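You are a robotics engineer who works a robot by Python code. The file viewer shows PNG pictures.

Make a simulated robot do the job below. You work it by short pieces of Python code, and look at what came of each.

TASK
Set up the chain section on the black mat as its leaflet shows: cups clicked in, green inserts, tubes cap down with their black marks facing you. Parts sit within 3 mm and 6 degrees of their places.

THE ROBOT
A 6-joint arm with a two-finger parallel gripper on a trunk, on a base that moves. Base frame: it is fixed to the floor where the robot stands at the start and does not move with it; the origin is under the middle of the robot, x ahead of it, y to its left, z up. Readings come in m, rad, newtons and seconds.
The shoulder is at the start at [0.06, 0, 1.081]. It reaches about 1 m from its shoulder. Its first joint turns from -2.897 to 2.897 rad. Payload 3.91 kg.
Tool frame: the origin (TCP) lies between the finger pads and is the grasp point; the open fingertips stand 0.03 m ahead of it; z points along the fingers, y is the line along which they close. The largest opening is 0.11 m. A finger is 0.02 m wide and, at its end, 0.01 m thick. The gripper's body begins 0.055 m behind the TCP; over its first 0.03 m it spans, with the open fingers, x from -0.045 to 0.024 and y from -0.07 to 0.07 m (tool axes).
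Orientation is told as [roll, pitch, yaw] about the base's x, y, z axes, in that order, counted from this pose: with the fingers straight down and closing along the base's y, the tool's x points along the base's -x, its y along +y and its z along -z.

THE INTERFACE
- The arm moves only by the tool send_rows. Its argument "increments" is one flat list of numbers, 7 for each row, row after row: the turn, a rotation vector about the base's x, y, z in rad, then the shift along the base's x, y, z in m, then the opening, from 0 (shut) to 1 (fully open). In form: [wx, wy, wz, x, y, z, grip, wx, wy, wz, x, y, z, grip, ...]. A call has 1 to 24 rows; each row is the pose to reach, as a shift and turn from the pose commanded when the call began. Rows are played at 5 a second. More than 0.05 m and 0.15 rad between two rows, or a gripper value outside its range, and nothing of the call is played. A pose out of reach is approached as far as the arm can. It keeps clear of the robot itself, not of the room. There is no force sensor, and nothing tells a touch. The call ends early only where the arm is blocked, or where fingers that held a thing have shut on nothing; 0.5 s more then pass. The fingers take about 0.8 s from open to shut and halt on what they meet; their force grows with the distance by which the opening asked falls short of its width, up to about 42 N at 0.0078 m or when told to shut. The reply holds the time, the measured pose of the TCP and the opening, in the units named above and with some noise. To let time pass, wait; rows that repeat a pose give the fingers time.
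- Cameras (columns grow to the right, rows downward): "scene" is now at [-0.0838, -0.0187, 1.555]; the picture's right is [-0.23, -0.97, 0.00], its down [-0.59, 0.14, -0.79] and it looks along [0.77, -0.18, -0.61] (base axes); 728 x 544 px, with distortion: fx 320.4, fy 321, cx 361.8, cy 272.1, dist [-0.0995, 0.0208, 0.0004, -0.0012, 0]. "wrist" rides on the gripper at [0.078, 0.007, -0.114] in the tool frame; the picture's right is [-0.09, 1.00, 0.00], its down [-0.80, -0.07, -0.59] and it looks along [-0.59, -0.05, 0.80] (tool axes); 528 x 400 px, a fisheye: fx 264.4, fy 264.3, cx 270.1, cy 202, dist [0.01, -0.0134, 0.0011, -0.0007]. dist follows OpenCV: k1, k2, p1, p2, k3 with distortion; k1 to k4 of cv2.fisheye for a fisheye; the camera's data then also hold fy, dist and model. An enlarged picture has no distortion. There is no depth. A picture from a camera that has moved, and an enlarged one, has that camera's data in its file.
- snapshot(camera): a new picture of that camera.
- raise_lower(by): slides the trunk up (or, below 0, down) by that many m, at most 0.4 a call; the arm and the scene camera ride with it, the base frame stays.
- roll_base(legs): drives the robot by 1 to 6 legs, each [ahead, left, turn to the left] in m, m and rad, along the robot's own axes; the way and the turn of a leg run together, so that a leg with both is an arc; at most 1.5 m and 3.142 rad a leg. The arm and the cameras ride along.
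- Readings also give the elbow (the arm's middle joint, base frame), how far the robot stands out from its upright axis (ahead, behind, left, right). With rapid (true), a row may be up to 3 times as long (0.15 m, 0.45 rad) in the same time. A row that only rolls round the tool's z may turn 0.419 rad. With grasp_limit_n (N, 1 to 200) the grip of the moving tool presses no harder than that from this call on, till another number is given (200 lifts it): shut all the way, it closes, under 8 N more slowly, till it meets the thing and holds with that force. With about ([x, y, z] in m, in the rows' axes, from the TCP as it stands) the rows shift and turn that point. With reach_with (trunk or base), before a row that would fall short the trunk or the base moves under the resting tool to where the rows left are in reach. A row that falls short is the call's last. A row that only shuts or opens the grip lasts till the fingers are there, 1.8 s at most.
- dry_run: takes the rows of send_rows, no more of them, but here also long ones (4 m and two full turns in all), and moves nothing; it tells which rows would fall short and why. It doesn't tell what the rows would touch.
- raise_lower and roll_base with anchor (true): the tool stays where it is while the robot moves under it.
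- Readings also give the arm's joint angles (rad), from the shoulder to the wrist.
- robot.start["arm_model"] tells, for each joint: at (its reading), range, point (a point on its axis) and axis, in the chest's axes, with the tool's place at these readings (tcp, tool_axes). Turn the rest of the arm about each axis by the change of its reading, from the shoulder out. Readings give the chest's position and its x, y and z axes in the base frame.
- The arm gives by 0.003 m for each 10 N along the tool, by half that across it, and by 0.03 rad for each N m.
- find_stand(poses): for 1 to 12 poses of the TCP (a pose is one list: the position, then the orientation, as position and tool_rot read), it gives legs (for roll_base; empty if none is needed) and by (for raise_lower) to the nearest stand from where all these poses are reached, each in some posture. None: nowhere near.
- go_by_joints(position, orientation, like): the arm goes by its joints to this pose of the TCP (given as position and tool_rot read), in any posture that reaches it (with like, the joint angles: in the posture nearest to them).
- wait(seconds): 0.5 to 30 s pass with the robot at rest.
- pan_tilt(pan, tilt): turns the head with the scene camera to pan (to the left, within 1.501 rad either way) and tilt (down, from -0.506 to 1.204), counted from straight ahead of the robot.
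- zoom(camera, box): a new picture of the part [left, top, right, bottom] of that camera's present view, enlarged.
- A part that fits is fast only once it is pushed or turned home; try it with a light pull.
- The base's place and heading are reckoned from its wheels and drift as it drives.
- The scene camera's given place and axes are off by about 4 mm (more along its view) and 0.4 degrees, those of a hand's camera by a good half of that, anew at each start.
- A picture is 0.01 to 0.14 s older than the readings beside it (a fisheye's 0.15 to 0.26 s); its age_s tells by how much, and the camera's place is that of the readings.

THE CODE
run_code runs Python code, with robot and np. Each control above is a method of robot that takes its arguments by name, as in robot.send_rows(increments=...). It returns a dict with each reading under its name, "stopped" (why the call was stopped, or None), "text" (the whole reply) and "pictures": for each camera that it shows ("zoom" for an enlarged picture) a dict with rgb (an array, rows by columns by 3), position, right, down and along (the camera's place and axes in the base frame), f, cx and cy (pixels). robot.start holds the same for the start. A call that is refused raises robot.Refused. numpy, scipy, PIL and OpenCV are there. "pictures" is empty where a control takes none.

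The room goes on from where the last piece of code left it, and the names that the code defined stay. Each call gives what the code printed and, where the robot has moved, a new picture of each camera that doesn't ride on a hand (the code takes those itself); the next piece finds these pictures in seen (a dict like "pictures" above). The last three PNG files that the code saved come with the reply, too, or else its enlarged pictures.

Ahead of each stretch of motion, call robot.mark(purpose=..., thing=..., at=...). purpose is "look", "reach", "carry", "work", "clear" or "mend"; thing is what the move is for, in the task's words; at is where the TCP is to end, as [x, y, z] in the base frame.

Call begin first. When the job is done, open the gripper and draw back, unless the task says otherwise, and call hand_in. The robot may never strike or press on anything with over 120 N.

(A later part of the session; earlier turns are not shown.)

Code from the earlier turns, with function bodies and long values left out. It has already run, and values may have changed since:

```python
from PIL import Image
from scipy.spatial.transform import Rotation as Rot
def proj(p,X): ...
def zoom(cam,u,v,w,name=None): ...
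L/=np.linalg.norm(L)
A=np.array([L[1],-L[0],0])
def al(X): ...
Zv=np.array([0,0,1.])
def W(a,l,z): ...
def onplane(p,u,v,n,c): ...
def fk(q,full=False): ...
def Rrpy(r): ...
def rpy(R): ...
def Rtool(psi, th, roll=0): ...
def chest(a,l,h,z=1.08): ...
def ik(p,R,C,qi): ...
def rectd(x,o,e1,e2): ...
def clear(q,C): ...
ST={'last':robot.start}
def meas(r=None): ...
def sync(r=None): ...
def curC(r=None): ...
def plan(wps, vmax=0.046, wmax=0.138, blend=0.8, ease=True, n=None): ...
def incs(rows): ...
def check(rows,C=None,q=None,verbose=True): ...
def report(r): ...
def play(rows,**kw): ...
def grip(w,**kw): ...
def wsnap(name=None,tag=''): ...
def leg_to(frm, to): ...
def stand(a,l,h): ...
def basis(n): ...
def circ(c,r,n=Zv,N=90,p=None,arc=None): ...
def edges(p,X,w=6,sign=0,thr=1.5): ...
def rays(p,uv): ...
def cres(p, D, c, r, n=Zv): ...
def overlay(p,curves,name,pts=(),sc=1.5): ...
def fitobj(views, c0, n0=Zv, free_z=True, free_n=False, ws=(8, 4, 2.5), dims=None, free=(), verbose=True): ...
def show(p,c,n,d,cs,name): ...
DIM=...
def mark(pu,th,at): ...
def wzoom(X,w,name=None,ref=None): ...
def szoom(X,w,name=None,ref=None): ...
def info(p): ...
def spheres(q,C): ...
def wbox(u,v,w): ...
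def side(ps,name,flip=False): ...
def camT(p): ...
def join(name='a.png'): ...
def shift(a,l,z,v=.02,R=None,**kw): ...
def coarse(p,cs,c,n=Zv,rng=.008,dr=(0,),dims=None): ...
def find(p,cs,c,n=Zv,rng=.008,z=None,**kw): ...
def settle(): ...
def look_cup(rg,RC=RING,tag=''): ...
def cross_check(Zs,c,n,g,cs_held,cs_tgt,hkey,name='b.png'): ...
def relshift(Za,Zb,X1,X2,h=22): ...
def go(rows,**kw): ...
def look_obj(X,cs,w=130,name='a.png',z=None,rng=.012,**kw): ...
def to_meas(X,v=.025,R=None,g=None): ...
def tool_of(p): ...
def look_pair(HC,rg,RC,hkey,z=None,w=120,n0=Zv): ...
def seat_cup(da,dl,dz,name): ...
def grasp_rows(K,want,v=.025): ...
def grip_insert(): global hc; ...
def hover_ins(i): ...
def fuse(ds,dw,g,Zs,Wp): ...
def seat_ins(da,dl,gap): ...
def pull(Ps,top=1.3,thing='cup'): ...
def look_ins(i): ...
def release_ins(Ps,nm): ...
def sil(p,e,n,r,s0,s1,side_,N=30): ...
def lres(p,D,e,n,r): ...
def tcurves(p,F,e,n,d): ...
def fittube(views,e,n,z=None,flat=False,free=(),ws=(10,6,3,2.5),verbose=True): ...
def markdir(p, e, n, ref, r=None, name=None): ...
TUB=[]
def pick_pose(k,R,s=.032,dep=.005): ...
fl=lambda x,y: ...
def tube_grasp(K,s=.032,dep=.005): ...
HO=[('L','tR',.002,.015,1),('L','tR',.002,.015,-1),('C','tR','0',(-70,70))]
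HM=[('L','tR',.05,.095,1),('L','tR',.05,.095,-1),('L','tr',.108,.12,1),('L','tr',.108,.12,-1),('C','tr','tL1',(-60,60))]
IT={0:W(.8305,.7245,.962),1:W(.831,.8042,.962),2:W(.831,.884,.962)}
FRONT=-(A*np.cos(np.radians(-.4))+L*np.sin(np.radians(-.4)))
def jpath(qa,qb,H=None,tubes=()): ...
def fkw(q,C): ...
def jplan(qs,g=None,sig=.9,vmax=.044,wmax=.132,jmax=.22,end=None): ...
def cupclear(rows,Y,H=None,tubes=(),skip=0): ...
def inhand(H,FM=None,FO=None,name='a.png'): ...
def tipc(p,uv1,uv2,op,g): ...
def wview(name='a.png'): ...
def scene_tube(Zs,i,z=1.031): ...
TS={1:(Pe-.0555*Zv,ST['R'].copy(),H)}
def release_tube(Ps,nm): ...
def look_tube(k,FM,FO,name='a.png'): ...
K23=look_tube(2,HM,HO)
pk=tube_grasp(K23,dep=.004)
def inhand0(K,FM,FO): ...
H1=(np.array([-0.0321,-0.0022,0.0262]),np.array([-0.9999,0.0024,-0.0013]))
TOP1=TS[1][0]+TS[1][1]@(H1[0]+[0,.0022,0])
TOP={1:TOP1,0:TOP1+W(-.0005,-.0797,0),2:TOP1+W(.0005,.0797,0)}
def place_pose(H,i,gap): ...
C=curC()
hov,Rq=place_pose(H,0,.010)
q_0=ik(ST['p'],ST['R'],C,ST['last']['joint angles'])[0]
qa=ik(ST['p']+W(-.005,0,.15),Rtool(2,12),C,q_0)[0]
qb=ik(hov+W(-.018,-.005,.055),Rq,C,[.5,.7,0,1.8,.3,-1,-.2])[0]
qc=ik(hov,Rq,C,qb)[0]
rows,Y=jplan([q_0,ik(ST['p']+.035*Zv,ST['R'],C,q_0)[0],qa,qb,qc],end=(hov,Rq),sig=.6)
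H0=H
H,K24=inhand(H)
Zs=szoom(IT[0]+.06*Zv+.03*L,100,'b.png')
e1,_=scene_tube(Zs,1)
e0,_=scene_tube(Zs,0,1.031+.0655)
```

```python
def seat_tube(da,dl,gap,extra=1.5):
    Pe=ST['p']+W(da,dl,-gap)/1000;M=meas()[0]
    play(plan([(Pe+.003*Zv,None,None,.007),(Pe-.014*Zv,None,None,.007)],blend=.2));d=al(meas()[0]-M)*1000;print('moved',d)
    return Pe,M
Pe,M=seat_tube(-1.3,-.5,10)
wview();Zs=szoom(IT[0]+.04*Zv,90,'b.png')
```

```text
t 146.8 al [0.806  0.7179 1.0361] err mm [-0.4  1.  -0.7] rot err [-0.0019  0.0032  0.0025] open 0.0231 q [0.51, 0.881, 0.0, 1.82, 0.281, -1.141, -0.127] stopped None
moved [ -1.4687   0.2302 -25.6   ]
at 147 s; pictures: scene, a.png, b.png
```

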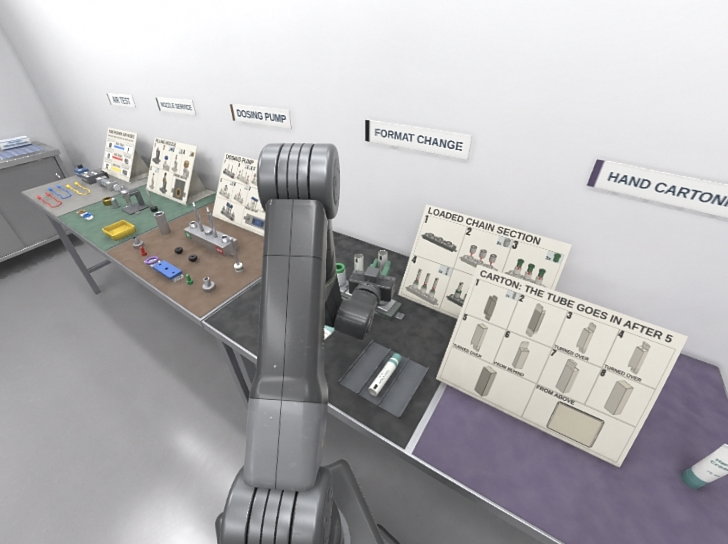

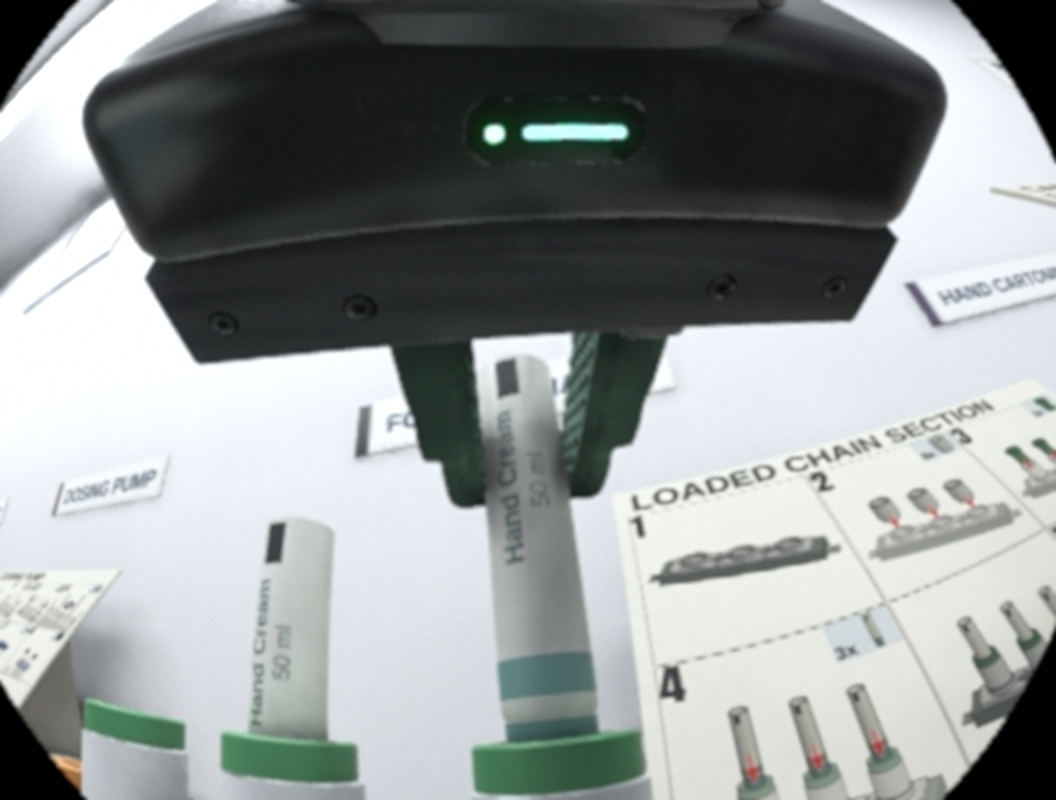

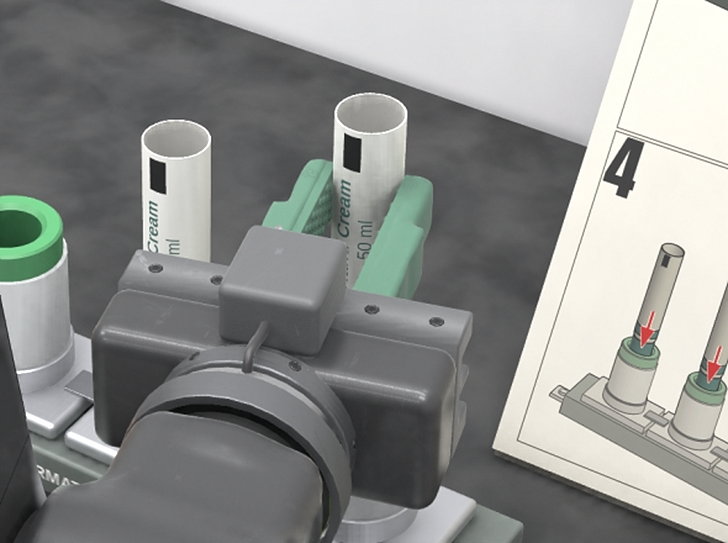

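```python
play(plan([(Pe-.05*Zv,None,None,.009),(Pe-.0568*Zv,None,None,.004)],blend=.3));print('moved',al(meas()[0]-M)*1000)
Zs=szoom(IT[0]+.04*Zv+.03*L,80,'b.png');e1,_=scene_tube(Zs,1);e0,_=scene_tube(Zs,0)
zl=wbox(130,110,110);Image.fromarray(zl['rgb'][::-1,::-1]).resize((900,900),Image.LANCZOS).save('a.png')
C=curC();Rg=Rtool(-.4,0);pk=pick_pose(1,Rg)+W(.003,.001,0);pre=pk+.04*Zv
q_0=ik(Pe-.0555*Zv,ST['R'],C,ST['last']['joint angles'])[0]
qa=ik(Pe-.0555*Zv-.05*ST['R'][:,2]+.04*Zv,ST['R'],C,q_0)[0]
qc=ik(pre,Rg,C,[.6,.6,0,1.9,0,.6,.4])[0];qb=ik(pre+.05*Zv,Rtool(0,4),C,qc)[0]
rows,Y=jplan([q_0,qa,qb,qc],end=(pre,Rg),sig=.6);cupclear(rows,Y,None,tubes=(0,1))
```

```text
t 148.2 al [0.8053 0.7173 0.9949] err mm [-1.1  0.5  0.9] rot err [-0.0037  0.0011  0.0026] open 0.0231 q [0.51, 0.991, 0.0, 1.801, 0.272, -1.234, -0.101] stopped None
moved [ -2.1699  -0.334  -66.8   ]
fit al [0.8283 0.8028 1.031 ] n [0. 0. 1.] {} med res 0.09 [50]
mark from -16.4 to 16.2, centre -0.1 deg
fit al [0.8269 0.7229 1.031 ] n [0. 0. 1.] {} med res 0.23 [50]
mark from -15.8 to 15.9, centre 0.0 deg
[0.791 0.713 1.009] [ 0.5   0.95  0.    1.85  0.28 -1.24 -0.1 ] cups 0.013 low 0.896
[0.762 0.706 1.027] [ 0.49  0.85  0.    1.94  0.29 -1.18 -0.08] cups 0.036 low 0.922
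[0.759 0.705 1.019] [ 0.5   0.81  0.    1.96  0.27 -1.03 -0.05] cups 0.038 low 0.928
[0.756 0.704 1.008] [ 0.51  0.77  0.    1.96  0.24 -0.87 -0.01] cups 0.041 low 0.934
[0.75  0.702 0.998] [ 0.53  0.74  0.    1.96  0.21 -0.72  0.03] cups 0.045 low 0.942
[0.74  0.697 0.99 ] [ 0.54  0.7   0.    1.96  0.18 -0.56  0.07] cups 0.052 low 0.951
[0.729 0.69  0.983] [ 0.56  0.66  0.    1.96  0.16 -0.41  0.11] cups 0.064 low 0.957
[0.714 0.681 0.978] [ 0.57  0.63  0.    1.96  0.13 -0.25  0.15] cups 0.079 low 0.949
[0.698 0.67  0.974] [ 0.59  0.59  0.    1.96  0.1  -0.09  0.19] cups 0.098 low 0.944
[0.679 0.657 0.973] [0.6  0.56 0.   1.96 0.07 0.06 0.23] cups 0.119 low 0.942
[0.659 0.642 0.975] [0.61 0.52 0.   1.96 0.04 0.22 0.27] cups 0.144 low 0.943
[0.638 0.626 0.979] [0.63 0.49 0.   1.96 0.02 0.38 0.31] cups 0.165 low 0.947
[0.616 0.608 0.986] [ 0.64  0.45  0.    1.96 -0.01  0.53  0.35] cups 0.18 low 0.954
[0.597 0.592 0.982] [ 0.66  0.45  0.    1.96 -0.02  0.65  0.38] cups 0.192 low 0.952
[0.592 0.588 0.959] [ 0.67  0.52  0.    1.96 -0.01  0.64  0.36] cups 0.192 low 0.929
[0.591 0.588 0.947] [ 0.67  0.55  0.    1.96 -0.    0.63  0.36] cups 0.19 low 0.917
{'lf1': (0.115, 'grip'), 'lf2': (0.192, 'grip'), 'wall': (0.373, 'grip'), 'cream': (0.566, 'grip'), 'table': (0.028, 'cam')}
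at 148 s; pictures: scene, b.png, a.png
```

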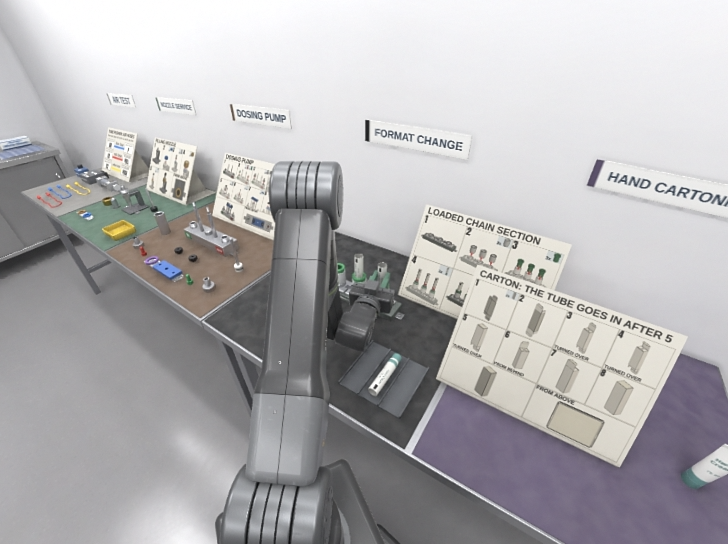

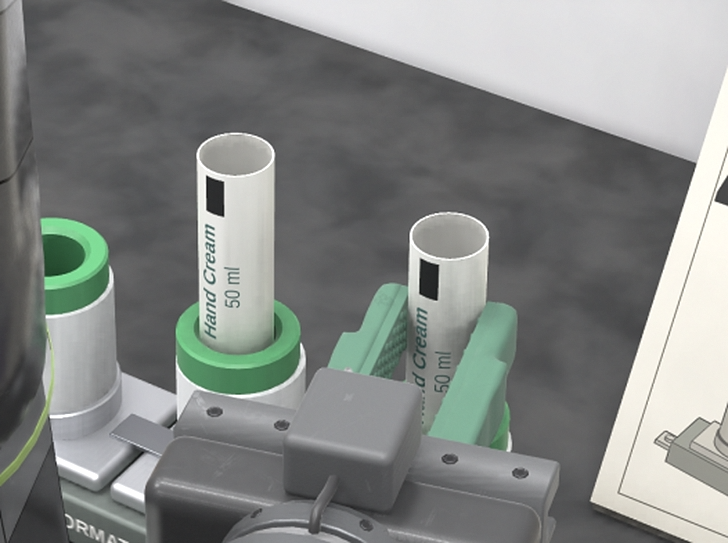

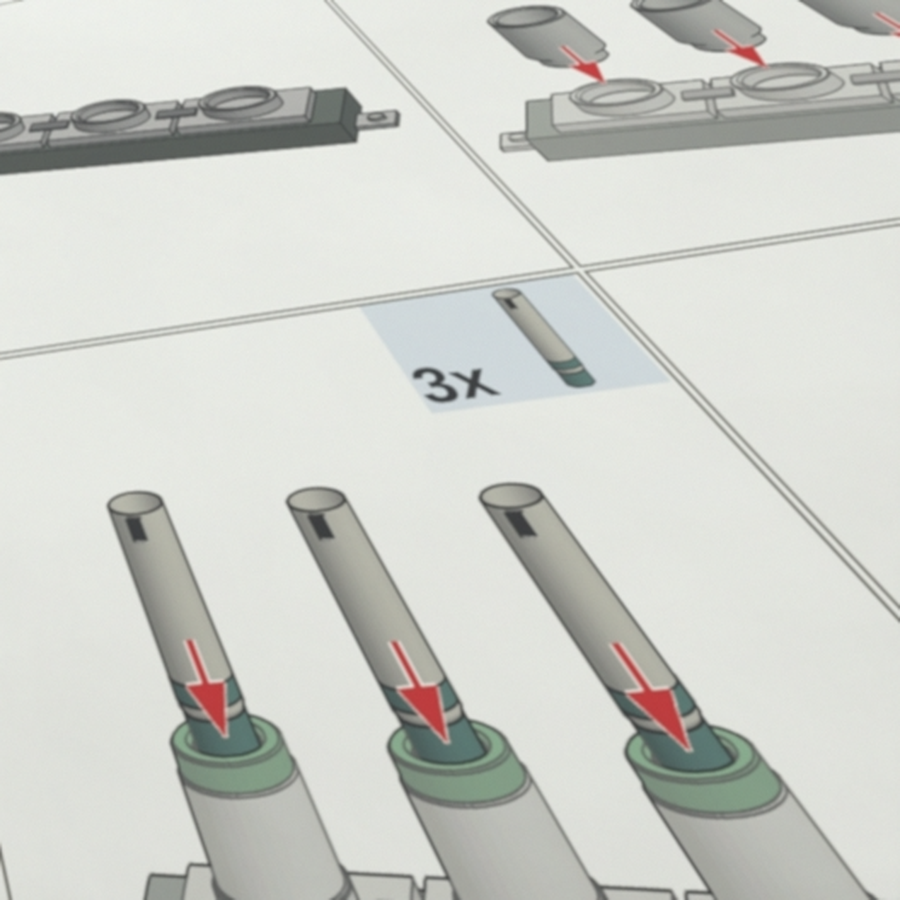

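```python
TS[0]=(Pe-.056*Zv,ST['R'].copy(),H0)
release_tube(TS[0][0],'right')
Zs=szoom(IT[0]+.04*Zv+.03*L,80,'b.png');e0,_=scene_tube(Zs,0)
rows=[(p,R,ST['g']) for p,R,g in rows]
t=robot.dry_run(increments=incs(rows))['text'];assert 'every row' in t,t
mark('reach','last tube, in the middle of the tray',pk)
play(rows);settle()
e,n=TUB[1][:2];Wp=wsnap();pt,Rt=tool_of(Wp)
MM=[('L','tR',.03,.09,1),('L','tR',.03,.09,-1)]
z0=wzoom(e-.06*n,240,ref=Wp);z2=wzoom(e-.015*n,100,ref=Wp)
e,n,d=fittube([(z0,MM+HO)],e-.0025*Rt[:,1]+.001*Zv+.001*A,n,z=.8828,flat=True,ws=(14,10,6,3),free=('tR',));m,md=markdir(z2,e,n,Zv)
overlay(z0,tcurves(z0,MM+HO,e,n,d),'t1.png');overlay(z2,tcurves(z2,HO,e,n,d),'t2.png');join()
K25=(Wp,z0,z2,e,n,md)
```

```text
t 149.3 al [0.8051 0.7174 0.9944] err mm [-1.3  0.6 -0.4] rot err [-0.0038  0.001   0.0026] open 0.04 q [0.51, 0.991, 0.0, 1.803, 0.272, -1.236, -0.101] stopped None
fit al [0.8279 0.7223 1.031 ] n [0. 0. 1.] {} med res 0.04 [50]
mark from -17.1 to 15.6, centre -0.7 deg
t 153.2 al [0.589  0.5877 0.9464] err mm [-2.3  0.1 -0.6] rot err [ 0.0003 -0.0028 -0.0025] open 0.04 q [0.674, 0.55, 0.0, 1.962, 0.002, 0.627, 0.356] stopped None
t 153.7 al [0.589  0.5877 0.9464] err mm [-2.3  0.1 -0.6] rot err [-0.0004 -0.0036 -0.0015] open 0.04 q [0.674, 0.55, 0.0, 1.962, 0.0, 0.627, 0.356] stopped None
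tube end [0.557  0.5839 0.8828] axis [-1.      0.0051 -0.    ] {'tR': 0.0125} res 0.01 [30, 30, 30, 30, 30]
mark from -27.9 to 4.8, centre -11.5 deg
at 154 s; pictures: scene, b.png, a.png
```

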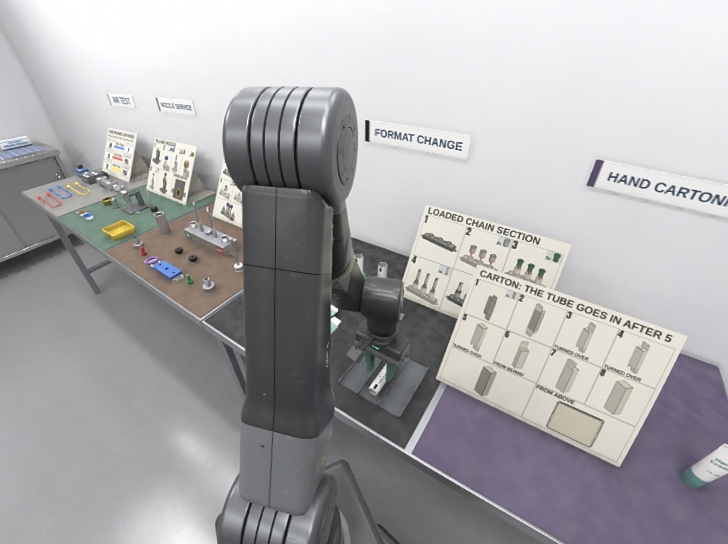

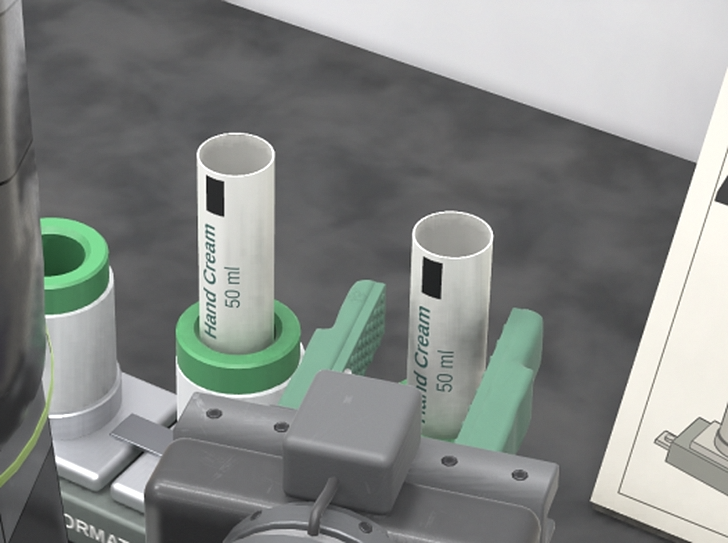

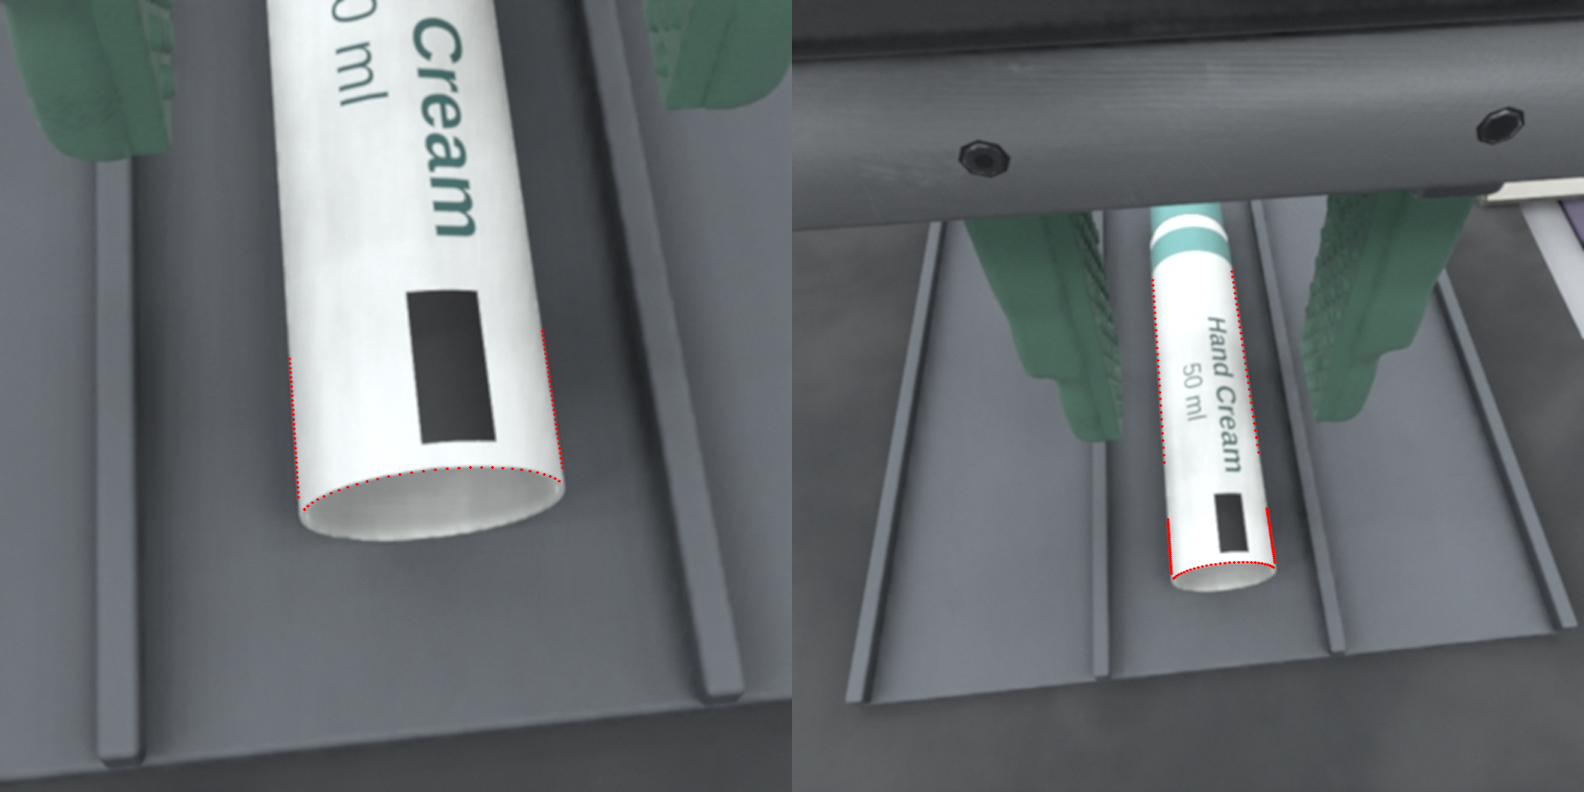

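```python
pk=tube_grasp(K25,s=.034,dep=.004);print(al(pk));pk[2]=float(np.clip(pk[2],.9065,.9075))
go(plan([(pk,None,None,.02)]));r=grip(0)
MM=[('L','tR',.055,.072,1),('L','tR',.055,.072,-1)]
e,n,md=K25[3:6];Wp=wsnap();pt,Rt=tool_of(Wp)
z0=wzoom(e-.035*n,200,ref=Wp);z2=wzoom(e-.012*n,110,ref=Wp)
e,n,d=fittube([(z0,MM+HO)],e,n,flat=True,ws=(12,8,4,2.5));m,md=markdir(z2,e,n,Zv)
overlay(z0,tcurves(z0,MM+HO,e,n,d),'t1.png');overlay(z2,tcurves(z2,HO,e,n,d),'t2.png');join()
H=(Rt.T@(e-pt),Rt.T@n,Rt.T@md);print(H)
C=curC();hov,Rq=place_pose(H,2,.016);print(al(hov),al(Rq[:,2]))
q_0=ik(ST['p'],ST['R'],C,ST['last']['joint angles'])[0]
qa=ik(ST['p']+W(0,.02,.15),Rtool(0,10),C,q_0)[0]
qb=ik(hov+W(-.02,0,.06),Rq,C,[.22,.8,0,1.5,.8,-.95,2.6])[0];qc=ik(hov,Rq,C,qb)[0]
rows,Y=jplan([q_0,ik(ST['p']+.035*Zv,ST['R'],C,q_0)[0],qa,qb,qc],end=(hov,Rq),sig=.6,wmax=.145,vmax=.048);print(len(rows));cupclear(rows,Y,H,tubes=(0,1))
qb2=ik(hov+W(-.02,0,.06),Rq,C,[.43,.8,0,1.7,-2.7,1,-.2])[0];qc2=ik(hov,Rq,C,qb2)[0]
rows2,Y2=jplan([q_0,ik(ST['p']+.035*Zv,ST['R'],C,q_0)[0],qa,qb2,qc2],end=(hov,Rq),sig=.6,wmax=.145,vmax=.048);print(len(rows2));cupclear(rows2,Y2,H,tubes=(0,1))
```

```text
[0.5921 0.5879 0.9073]
4 rows {'lf1': (0.097, 'grip'), 'lf2': (0.285, 'grip'), 'wall': (0.488, 'wrist'), 'cream': (0.566, 'grip'), 'table': (0.091, 'grip')} q end [ 0.67  0.66  0.    1.97 -0.    0.51  0.36] max dq [0.   0.04 0.   0.01 0.   0.04 0.  ]
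t 154.8 al [0.5904 0.5875 0.9078] err mm [-1.8 -0.3  0.5] rot err [ 0.0023 -0.0019 -0.0035] open 0.04 q [0.674, 0.656, 0.0, 1.976, 0.002, 0.508, 0.356] stopped None
t 156.6 al [0.5905 0.5875 0.9083] err mm [-1.6 -0.4  1. ] rot err [-0.0045  0.0024  0.0005] open 0.0231 q [0.672, 0.656, 0.0, 1.976, -0.009, 0.51, 0.367] stopped None
tube end [0.5573 0.5845 0.8831] axis [-1.      0.0047 -0.    ] {} res 0.06 [30, 30, 30, 30, 30]
mark from -27.3 to 4.5, centre -11.4 deg
(array([ 0.0342, -0.0023,  0.0254]), array([ 1.    , -0.0007,  0.001 ]), array([ 0.0008, -0.2006, -0.9796]))
[0.8069 0.8778 1.0644] [0.981  0.1938 0.001 ]
27
[0.594 0.59  0.931] [ 0.67  0.6   0.    1.96 -0.01  0.57  0.37] cups 0.173 low 0.892
[0.596 0.596 0.977] [ 0.64  0.47  0.    1.95 -0.04  0.67  0.41] cups 0.166 low 0.937
[0.596 0.605 1.023] [ 0.6   0.35  0.    1.95 -0.08  0.73  0.47] cups 0.166 low 0.981
[0.603 0.624 1.053] [ 0.57  0.28  0.    1.93 -0.07  0.72  0.58] cups 0.155 low 0.995
[0.618 0.646 1.055] [ 0.55  0.3   0.    1.91 -0.03  0.64  0.68] cups 0.135 low 0.995
[0.633 0.668 1.055] [0.53 0.32 0.   1.89 0.01 0.56 0.77] cups 0.116 low 0.995
[0.647 0.689 1.056] [0.51 0.34 0.   1.87 0.06 0.49 0.87] cups 0.099 low 0.995
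[0.661 0.709 1.058] [0.49 0.37 0.   1.85 0.1  0.41 0.96] cups 0.083 low 0.995
[0.674 0.728 1.061] [0.48 0.39 0.   1.83 0.15 0.33 1.05] cups 0.069 low 0.995
[0.686 0.747 1.064] [0.46 0.41 0.   1.82 0.19 0.25 1.15] cups 0.057 low 0.995
[0.698 0.764 1.068] [0.44 0.43 0.   1.8  0.23 0.18 1.24] cups 0.046 low 0.995
[0.71  0.78  1.073] [0.43 0.45 0.   1.78 0.28 0.1  1.33] cups 0.038 low 0.995
[0.721 0.794 1.078] [0.41 0.48 0.   1.76 0.32 0.03 1.42] cups 0.033 low 0.995
[0.731 0.808 1.083] [ 0.39  0.5   0.    1.74  0.36 -0.05  1.51] cups 0.032 low 0.995
[0.74  0.82  1.088] [ 0.38  0.52  0.    1.72  0.4  -0.13  1.6 ] cups 0.035 low 0.995
[0.749 0.831 1.093] [ 0.36  0.54  0.    1.7   0.45 -0.2   1.69] cups 0.027 low 0.995
[0.757 0.841 1.098] [ 0.34  0.56  0.    1.68  0.49 -0.28  1.78] cups 0.018 low 0.995
[0.764 0.849 1.103] [ 0.33  0.58  0.    1.66  0.53 -0.35  1.87] cups 0.011 low 0.995
[0.77  0.856 1.107] [ 0.31  0.61  0.    1.64  0.58 -0.43  1.97] cups 0.009 low 0.995
[0.776 0.863 1.112] [ 0.29  0.63  0.    1.62  0.62 -0.5   2.06] cups 0.012 low 0.995
[0.78  0.868 1.115] [ 0.27  0.65  0.    1.6   0.66 -0.58  2.15] cups 0.019 low 0.995
[0.783 0.872 1.119] [ 0.26  0.67  0.    1.58  0.71 -0.66  2.24] cups 0.028 low 0.995
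[0.786 0.875 1.121] [ 0.24  0.7   0.    1.56  0.75 -0.74  2.34] cups 0.038 low 0.995
[0.787 0.877 1.123] [ 0.22  0.72  0.    1.54  0.79 -0.82  2.43] cups 0.048 low 0.995
[0.794 0.878 1.105] [ 0.21  0.79  0.    1.51  0.81 -0.91  2.56] cups 0.049 low 0.995
[0.803 0.878 1.078] [ 0.22  0.86  0.    1.5   0.78 -0.95  2.62] cups 0.023 low 0.985
[0.807 0.878 1.064] [ 0.23  0.89  0.    1.49  0.76 -0.97  2.65] cups 0.009 low 0.971
{'lf1': (0.108, 'grip'), 'lf2': (0.221, 'grip'), 'wall': (0.362, 'grip'), 'cream': (0.567, 'grip'), 'table': (0.115, 'grip')}
28
[0.594 0.59  0.931] [ 0.67  0.59  0.    1.96 -0.01  0.58  0.37] cups 0.173 low 0.893
[0.596 0.596 0.978] [ 0.64  0.47  0.    1.95 -0.04  0.67  0.41] cups 0.166 low 0.938
[0.596 0.604 1.025] [ 0.6   0.35  0.    1.95 -0.08  0.73  0.47] cups 0.167 low 0.983
[0.602 0.602 1.057] [ 0.57  0.28  0.    1.94 -0.19  0.78  0.49] cups 0.162 low 0.995
[0.616 0.596 1.062] [ 0.57  0.3   0.    1.93 -0.3   0.79  0.45] cups 0.151 low 0.995
[0.63  0.591 1.066] [ 0.56  0.32  0.    1.92 -0.41  0.8   0.42] cups 0.14 low 0.995
[0.644 0.588 1.071] [ 0.55  0.34  0.    1.91 -0.52  0.81  0.38] cups 0.129 low 0.995
[0.659 0.587 1.077] [ 0.54  0.36  0.    1.9  -0.63  0.82  0.35] cups 0.117 low 0.995
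[0.675 0.588 1.083] [ 0.54  0.39  0.    1.89 -0.74  0.83  0.31] cups 0.105 low 0.995
[0.69  0.591 1.089] [ 0.53  0.41  0.    1.88 -0.85  0.84  0.28] cups 0.093 low 0.995
[0.705 0.596 1.096] [ 0.52  0.43  0.    1.87 -0.96  0.85  0.24] cups 0.08 low 0.995
[0.719 0.603 1.103] [ 0.52  0.45  0.    1.86 -1.07  0.86  0.21] cups 0.068 low 0.995
[0.733 0.613 1.11 ] [ 0.51  0.48  0.    1.85 -1.18  0.87  0.17] cups 0.056 low 0.995
[0.747 0.624 1.117] [ 0.5   0.5   0.    1.84 -1.3   0.88  0.14] cups 0.045 low 0.995
[0.759 0.638 1.123] [ 0.5   0.52  0.    1.83 -1.41  0.88  0.1 ] cups 0.035 low 0.995
[0.77  0.653 1.129] [ 0.49  0.54  0.    1.82 -1.52  0.89  0.07] cups 0.029 low 0.995
[0.78  0.671 1.133] [ 0.48  0.57  0.    1.81 -1.63  0.9   0.03] cups 0.026 low 0.995
[0.789 0.69  1.137] [ 0.47  0.59  0.    1.8  -1.74  0.91 -0.  ] cups 0.026 low 0.995
[0.796 0.71  1.141] [ 0.47  0.61  0.    1.79 -1.85  0.92 -0.04] cups 0.03 low 0.995
[0.801 0.732 1.142] [ 0.46  0.63  0.    1.78 -1.96  0.93 -0.08] cups 0.025 low 0.995
[0.804 0.755 1.143] [ 0.45  0.66  0.    1.77 -2.08  0.94 -0.11] cups 0.018 low 0.995
[0.805 0.779 1.142] [ 0.45  0.68  0.    1.76 -2.19  0.95 -0.15] cups 0.014 low 0.995
[0.804 0.804 1.14 ] [ 0.44  0.7   0.    1.75 -2.3   0.96 -0.18] cups 0.013 low 0.995
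[0.8   0.828 1.136] [ 0.43  0.72  0.    1.74 -2.41  0.97 -0.22] cups 0.024 low 0.995
[0.795 0.853 1.131] [ 0.43  0.75  0.    1.73 -2.53  0.98 -0.26] cups 0.039 low 0.995
[0.795 0.875 1.106] [ 0.43  0.82  0.    1.71 -2.65  1.01 -0.27] cups 0.05 low 0.995
[0.803 0.878 1.078] [ 0.44  0.88  0.    1.68 -2.69  1.04 -0.24] cups 0.023 low 0.985
[0.807 0.878 1.064] [ 0.45  0.91  0.    1.67 -2.7   1.06 -0.23] cups 0.009 low 0.971
{'lf1': (0.108, 'grip'), 'lf2': (0.221, 'grip'), 'wall': (0.348, 'grip'), 'cream': (0.567, 'grip'), 'table': (0.115, 'grip')}
at 157 s; pictures: scene, a.png
```

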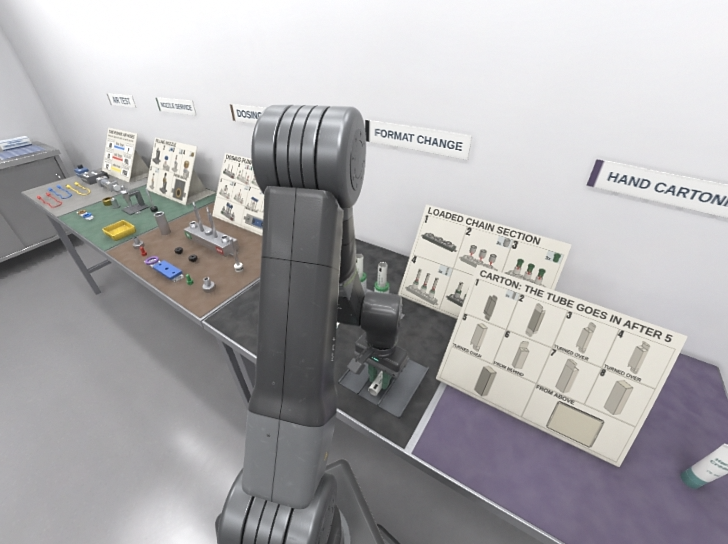

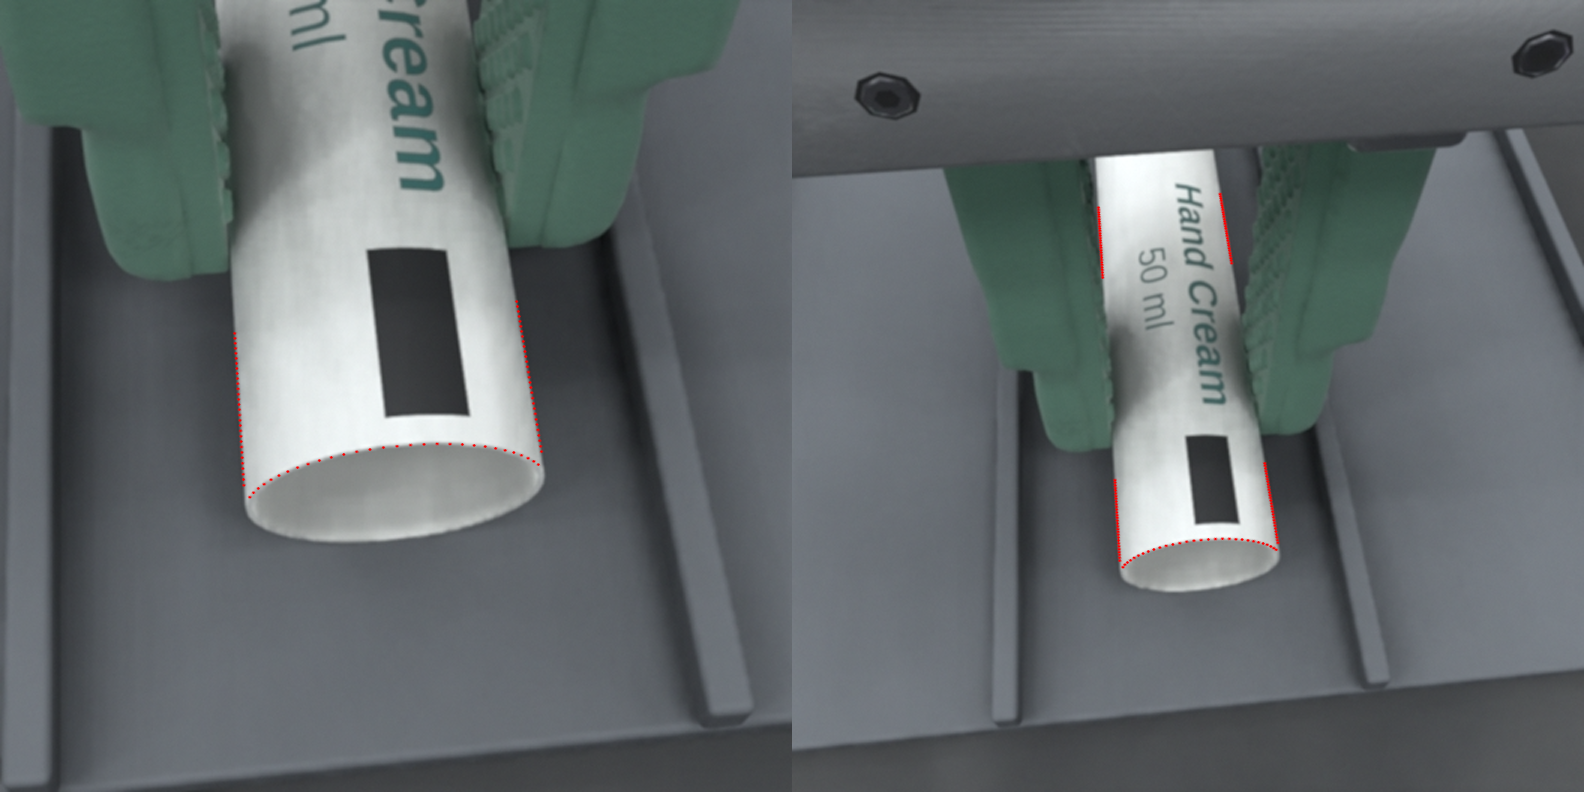

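```python
qa=ik(ST['p']+W(-.005,.02,.14),Rtool(0,8),C,q_0)[0]
qb=ik(hov+W(-.065,0,.07),Rq,C,[.22,.8,0,1.5,.8,-.95,2.6])[0]
qb=qb+(qa-qb)*np.array([0,0,0,0,.1,.1,.1])
p_l=ST['p']+W(0,.002,.075);q_l=ik(p_l,ST['R'],C,q_0)[0]
qa=qa+(qb-qa)*np.array([0,0,0,0,.07,.03,.07])
rows,Y=jplan([q_l,qa,qb,qc],end=(hov,Rq),sig=.7,wmax=.147,vmax=.047);print(len(rows));cupclear(rows,Y,H,tubes=(0,1))
```

```text
23
[0.593 0.599 1.001] [ 0.64  0.41  0.    1.93 -0.01  0.74  0.45] cups 0.17 low 0.962
[0.595 0.619 1.032] [ 0.59  0.32  0.    1.94 -0.01  0.72  0.6 ] cups 0.168 low 0.989
[0.605 0.643 1.043] [0.56 0.31 0.   1.93 0.02 0.65 0.72] cups 0.152 low 0.995
[0.62  0.668 1.044] [0.53 0.32 0.   1.91 0.07 0.57 0.82] cups 0.131 low 0.995
[0.635 0.693 1.045] [0.5  0.35 0.   1.89 0.12 0.48 0.91] cups 0.112 low 0.995
[0.648 0.717 1.048] [0.48 0.37 0.   1.87 0.16 0.39 1.01] cups 0.095 low 0.995
[0.661 0.739 1.051] [0.45 0.39 0.   1.85 0.21 0.3  1.11] cups 0.081 low 0.995
[0.673 0.761 1.056] [0.43 0.42 0.   1.84 0.26 0.22 1.2 ] cups 0.069 low 0.995
[0.684 0.781 1.061] [0.4  0.44 0.   1.82 0.31 0.13 1.3 ] cups 0.062 low 0.995
[0.694 0.8   1.066] [0.38 0.46 0.   1.8  0.35 0.05 1.39] cups 0.059 low 0.995
[0.703 0.817 1.072] [ 0.35  0.48  0.    1.78  0.4  -0.04  1.49] cups 0.06 low 0.995
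[0.711 0.833 1.078] [ 0.33  0.5   0.    1.76  0.44 -0.12  1.58] cups 0.055 low 0.995
[0.718 0.847 1.084] [ 0.3   0.53  0.    1.74  0.49 -0.21  1.67] cups 0.049 low 0.995
[0.724 0.86  1.09 ] [ 0.28  0.55  0.    1.72  0.54 -0.29  1.77] cups 0.046 low 0.995
[0.729 0.872 1.096] [ 0.25  0.57  0.    1.7   0.58 -0.38  1.86] cups 0.048 low 0.995
[0.733 0.882 1.101] [ 0.23  0.59  0.    1.68  0.63 -0.46  1.96] cups 0.053 low 0.995
[0.736 0.891 1.106] [ 0.2   0.61  0.    1.66  0.68 -0.55  2.05] cups 0.062 low 0.995
[0.738 0.898 1.111] [ 0.18  0.64  0.    1.64  0.72 -0.63  2.15] cups 0.072 low 0.995
[0.74  0.904 1.113] [ 0.16  0.66  0.    1.62  0.76 -0.72  2.25] cups 0.073 low 0.995
[0.753 0.902 1.106] [ 0.16  0.72  0.    1.59  0.78 -0.8   2.36] cups 0.059 low 0.995
[0.78  0.892 1.087] [ 0.19  0.8   0.    1.54  0.78 -0.89  2.51] cups 0.032 low 0.993
[0.798 0.883 1.072] [ 0.21  0.86  0.    1.51  0.76 -0.94  2.6 ] cups 0.017 low 0.979
[0.807 0.878 1.064] [ 0.23  0.89  0.    1.49  0.76 -0.97  2.65] cups 0.009 low 0.971
{'lf1': (0.147, 'grip'), 'lf2': (0.221, 'grip'), 'wall': (0.362, 'grip'), 'cream': (0.578, 'grip'), 'table': (0.146, 'wrist')}
at 157 s; pictures: none, as the robot has not moved
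```

```python
rows=[(p+(.003*Zv if i>=18 else 0),R,g) for i,(p,R,g) in enumerate(rows)]
t=robot.dry_run(increments=incs([(p_l,ST['R'],0)]+rows))['text'];assert 'every row' in t,t
mark('carry','last tube, cap down, to the left insert',hov-.068*Zv)
play(plan([(p_l,None)]));play(rows);settle();H0=H
Wp=wview('c.png');pt,Rt=tool_of(Wp);e,n,md=pt+Rt@H[0],Rt@H[1],Rt@H[2]
z0=wzoom(e-.035*n,200,ref=Wp);z2=wzoom(e-.012*n,110,ref=Wp)
e,n,d=fittube([(z0,MM+HO)],e,n,ws=(8,4,2.5));m,md=markdir(z2,e,n,FRONT);print('in tool',Rt.T@(e-pt),Rt.T@n)
overlay(z0,tcurves(z0,MM+HO,e,n,d),'a.png')
Zs=szoom(IT[2]+.05*Zv-.03*L,100,'b.png');wsnap('c.png');
```

```text
t 157.7 al [0.592  0.5901 0.9828] err mm [-0.1  0.3  0.5] rot err [-0.003   0.0011 -0.0015] open 0.0231 q [0.663, 0.468, 0.0, 1.932, -0.007, 0.744, 0.372] stopped None
t 162.7 al [0.806  0.8778 1.067 ] err mm [-0.9  0.1 -0.4] rot err [0.0006 0.0039 0.0019] open 0.0231 q [0.229, 0.878, 0.0, 1.497, 0.757, -0.958, 2.646] stopped None
t 163.2 al [0.8066 0.8779 1.0666] err mm [-0.3  0.2 -0.8] rot err [0.0004 0.008  0.0039] open 0.0231 q [0.229, 0.878, 0.0, 1.496, 0.756, -0.956, 2.644] stopped None
tube end [0.8339 0.8856 1.1012] axis [0.0294 0.014  0.9995] {} res 0.16 [30, 30, 30, 30, 30]
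mark from -14.8 to 17.3, centre 1.2 deg
in tool [ 0.0332 -0.0027  0.0278] [ 0.9995 -0.0055  0.0292]
at 163 s; pictures: scene, a.png, b.png, c.png
```

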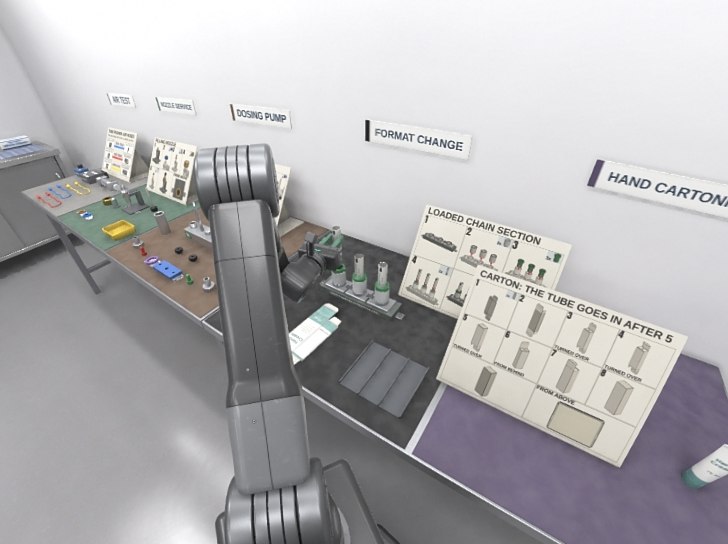

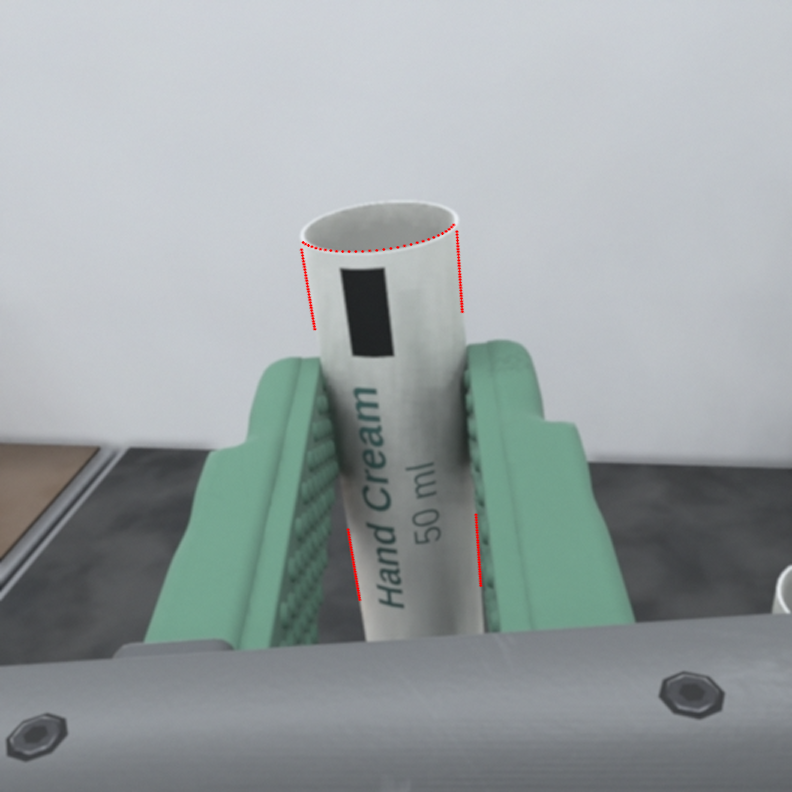

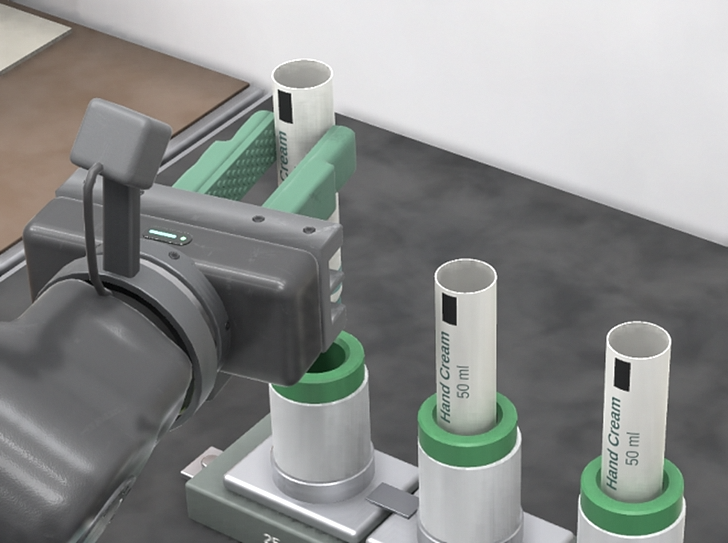

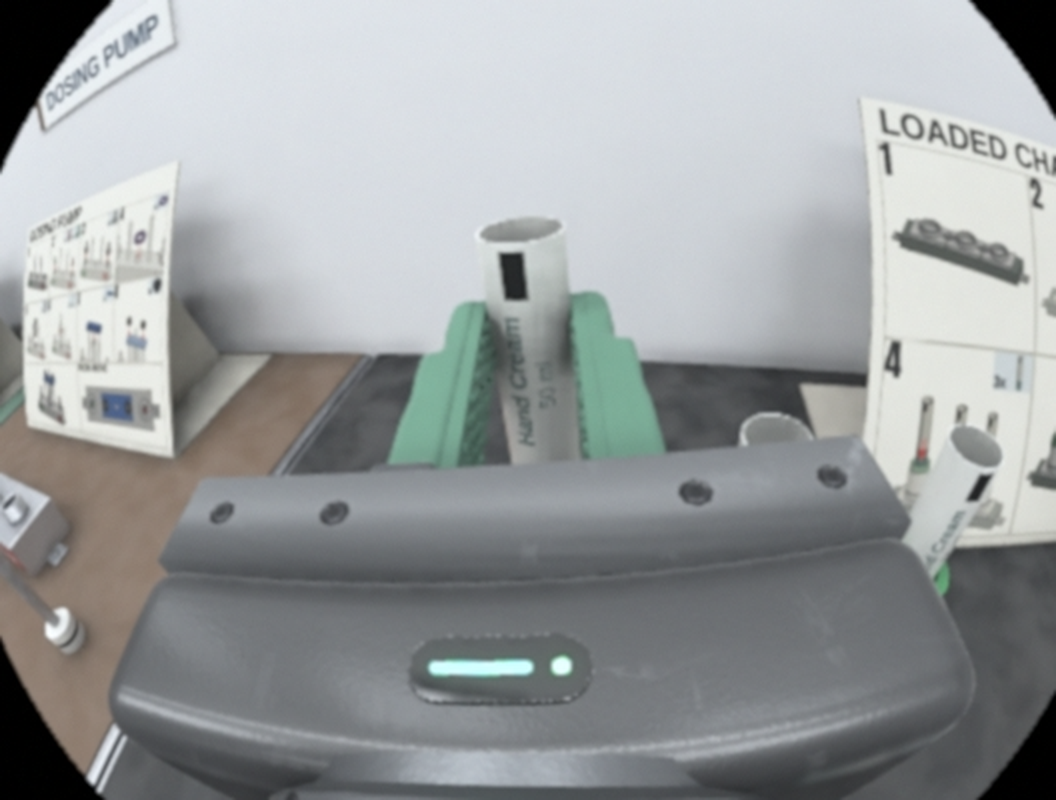

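```python
e1,_=scene_tube(Zs,1);e0,_=scene_tube(Zs,0)
for zt_ in(1.1005,1.1025):
    e2,_=scene_tube(Zs,2,zt_);print('target - top',(al(e1-e2)+[.0005,.0797,0])*1000)
Zq=szoom(IT[2]+.07*Zv,70)
e2,_=scene_tube(Zq,2,1.1025)
for s0,s1 in[(.003,.02),(.05,.078),(.098,.103)]:
    X=sil(Zq,e2,Zv,.0124,s0,s1,1);uv=edges(Zq,X,5,0);print(s0,s1,'right edge off mm',np.median(lres(Zq,rays(Zq,uv),e2,Zv,.0124))/Zq['f']*np.linalg.norm(e2-Zq['position'])*1000,len(uv))
overlay(Zq,[sil(Zq,e2,Zv,.0124,0,.104,1),sil(Zq,e2,Zv,.0117,.106,.124,1,8),circ(e2,.0124)],'a.png')
zz=wzoom(TOP[0]+.003*Zv,70,ref=Wp);g,_,_=find(zz,[('tRs','0',None,0)],TOP[0]+.003*Zv+.002*L,z=1.031);show(zz,g,Zv,DIM,[('tRs','0',None,0)],'b.png')
print('wrist: target - top',(al(g-(pt+Rt@H0[0]))+[.001,.16,0])*1000)
```

```text
fit al [0.8285 0.8029 1.031 ] n [0. 0. 1.] {} med res 0.11 [50]
mark from -17.3 to 15.6, centre -0.8 deg
fit al [0.8282 0.7227 1.031 ] n [0. 0. 1.] {} med res 0.13 [50]
mark from -17.2 to 15.5, centre -0.8 deg
fit al [0.8048 0.8782 1.1005] n [0. 0. 1.] {} med res 0.38 [31]
mark from 21.5 to 44.5, centre 33.0 deg
target - top [ 24.1714   4.3265 -69.5   ]
fit al [0.8246 0.8773 1.1025] n [0. 0. 1.] {} med res 0.11 [49]
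mark from -16.3 to 14.9, centre -0.7 deg
target - top [  4.3903   5.2775 -71.5   ]
fit al [0.8242 0.8769 1.1025] n [0. 0. 1.] {} med res 0.17 [50]
mark from -16.8 to 14.9, centre -0.9 deg
0.003 0.02 right edge off mm -0.7440427410898456 30
0.05 0.078 right edge off mm -0.42586360974322307 30
0.098 0.103 right edge off mm -0.4358332834447257 30
fit al [0.835  0.7207 1.031 ] n [0. 0. 1.] {} med res 0.39 [90]
wrist: target - top [  4.3762  -3.9046 -71.178 ]
at 163 s; pictures: a.png, b.png
```

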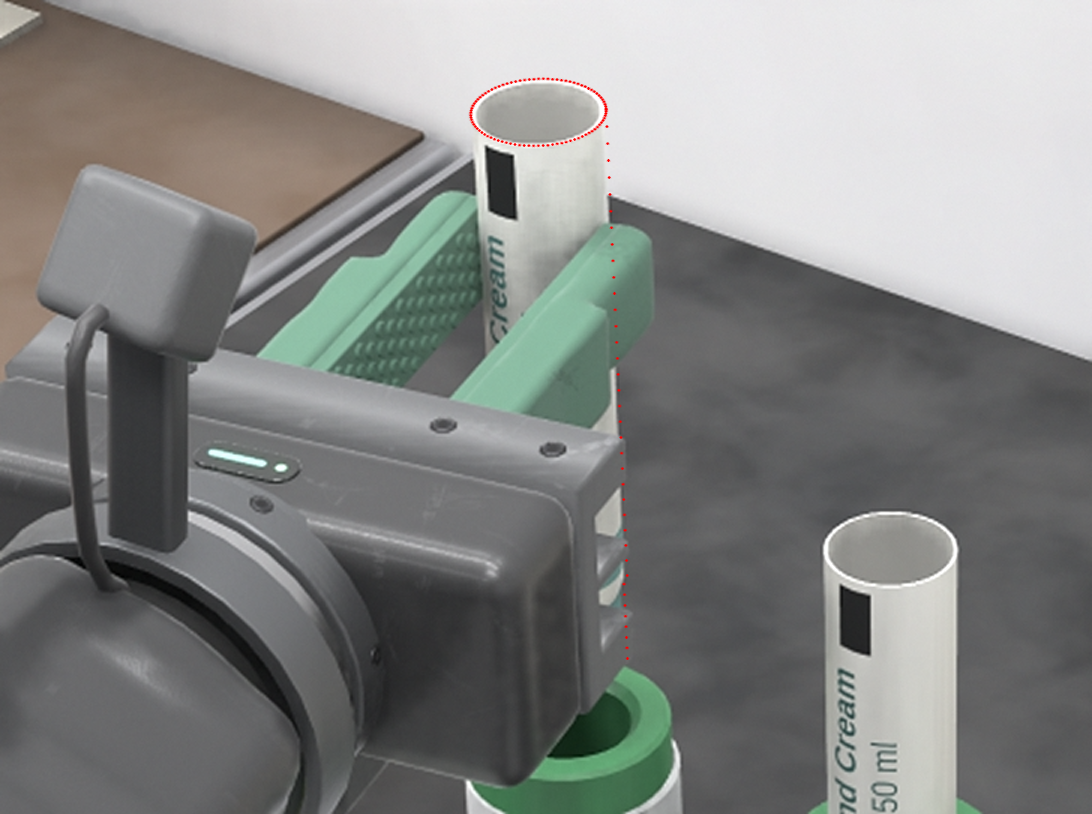

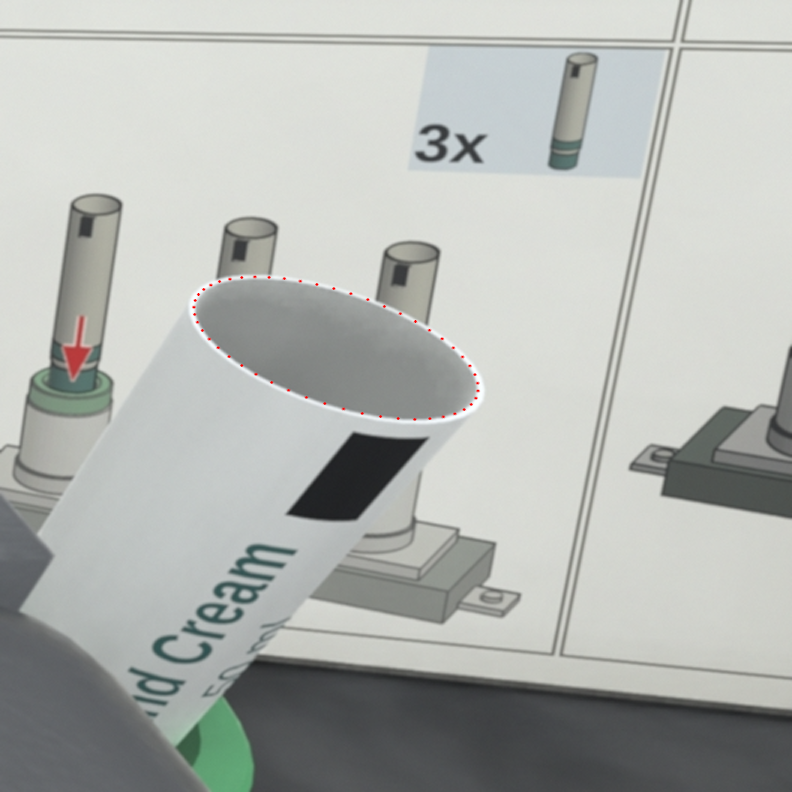

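```python
Pe,M=seat_tube(-.5,.5,12.5)
Zs=szoom(IT[2]+.05*Zv-.03*L,90,'b.png');wsnap('a.png');
```

```text
t 164.4 al [0.8058 0.8791 1.0393] err mm [-0.6  0.8 -1.6] rot err [-0.0002  0.006   0.0021] open 0.0231 q [0.223, 0.935, 0.0, 1.496, 0.737, -1.0, 2.688] stopped None
moved [ -0.7997   1.1535 -27.3   ]
at 164 s; pictures: scene, b.png, a.png
```

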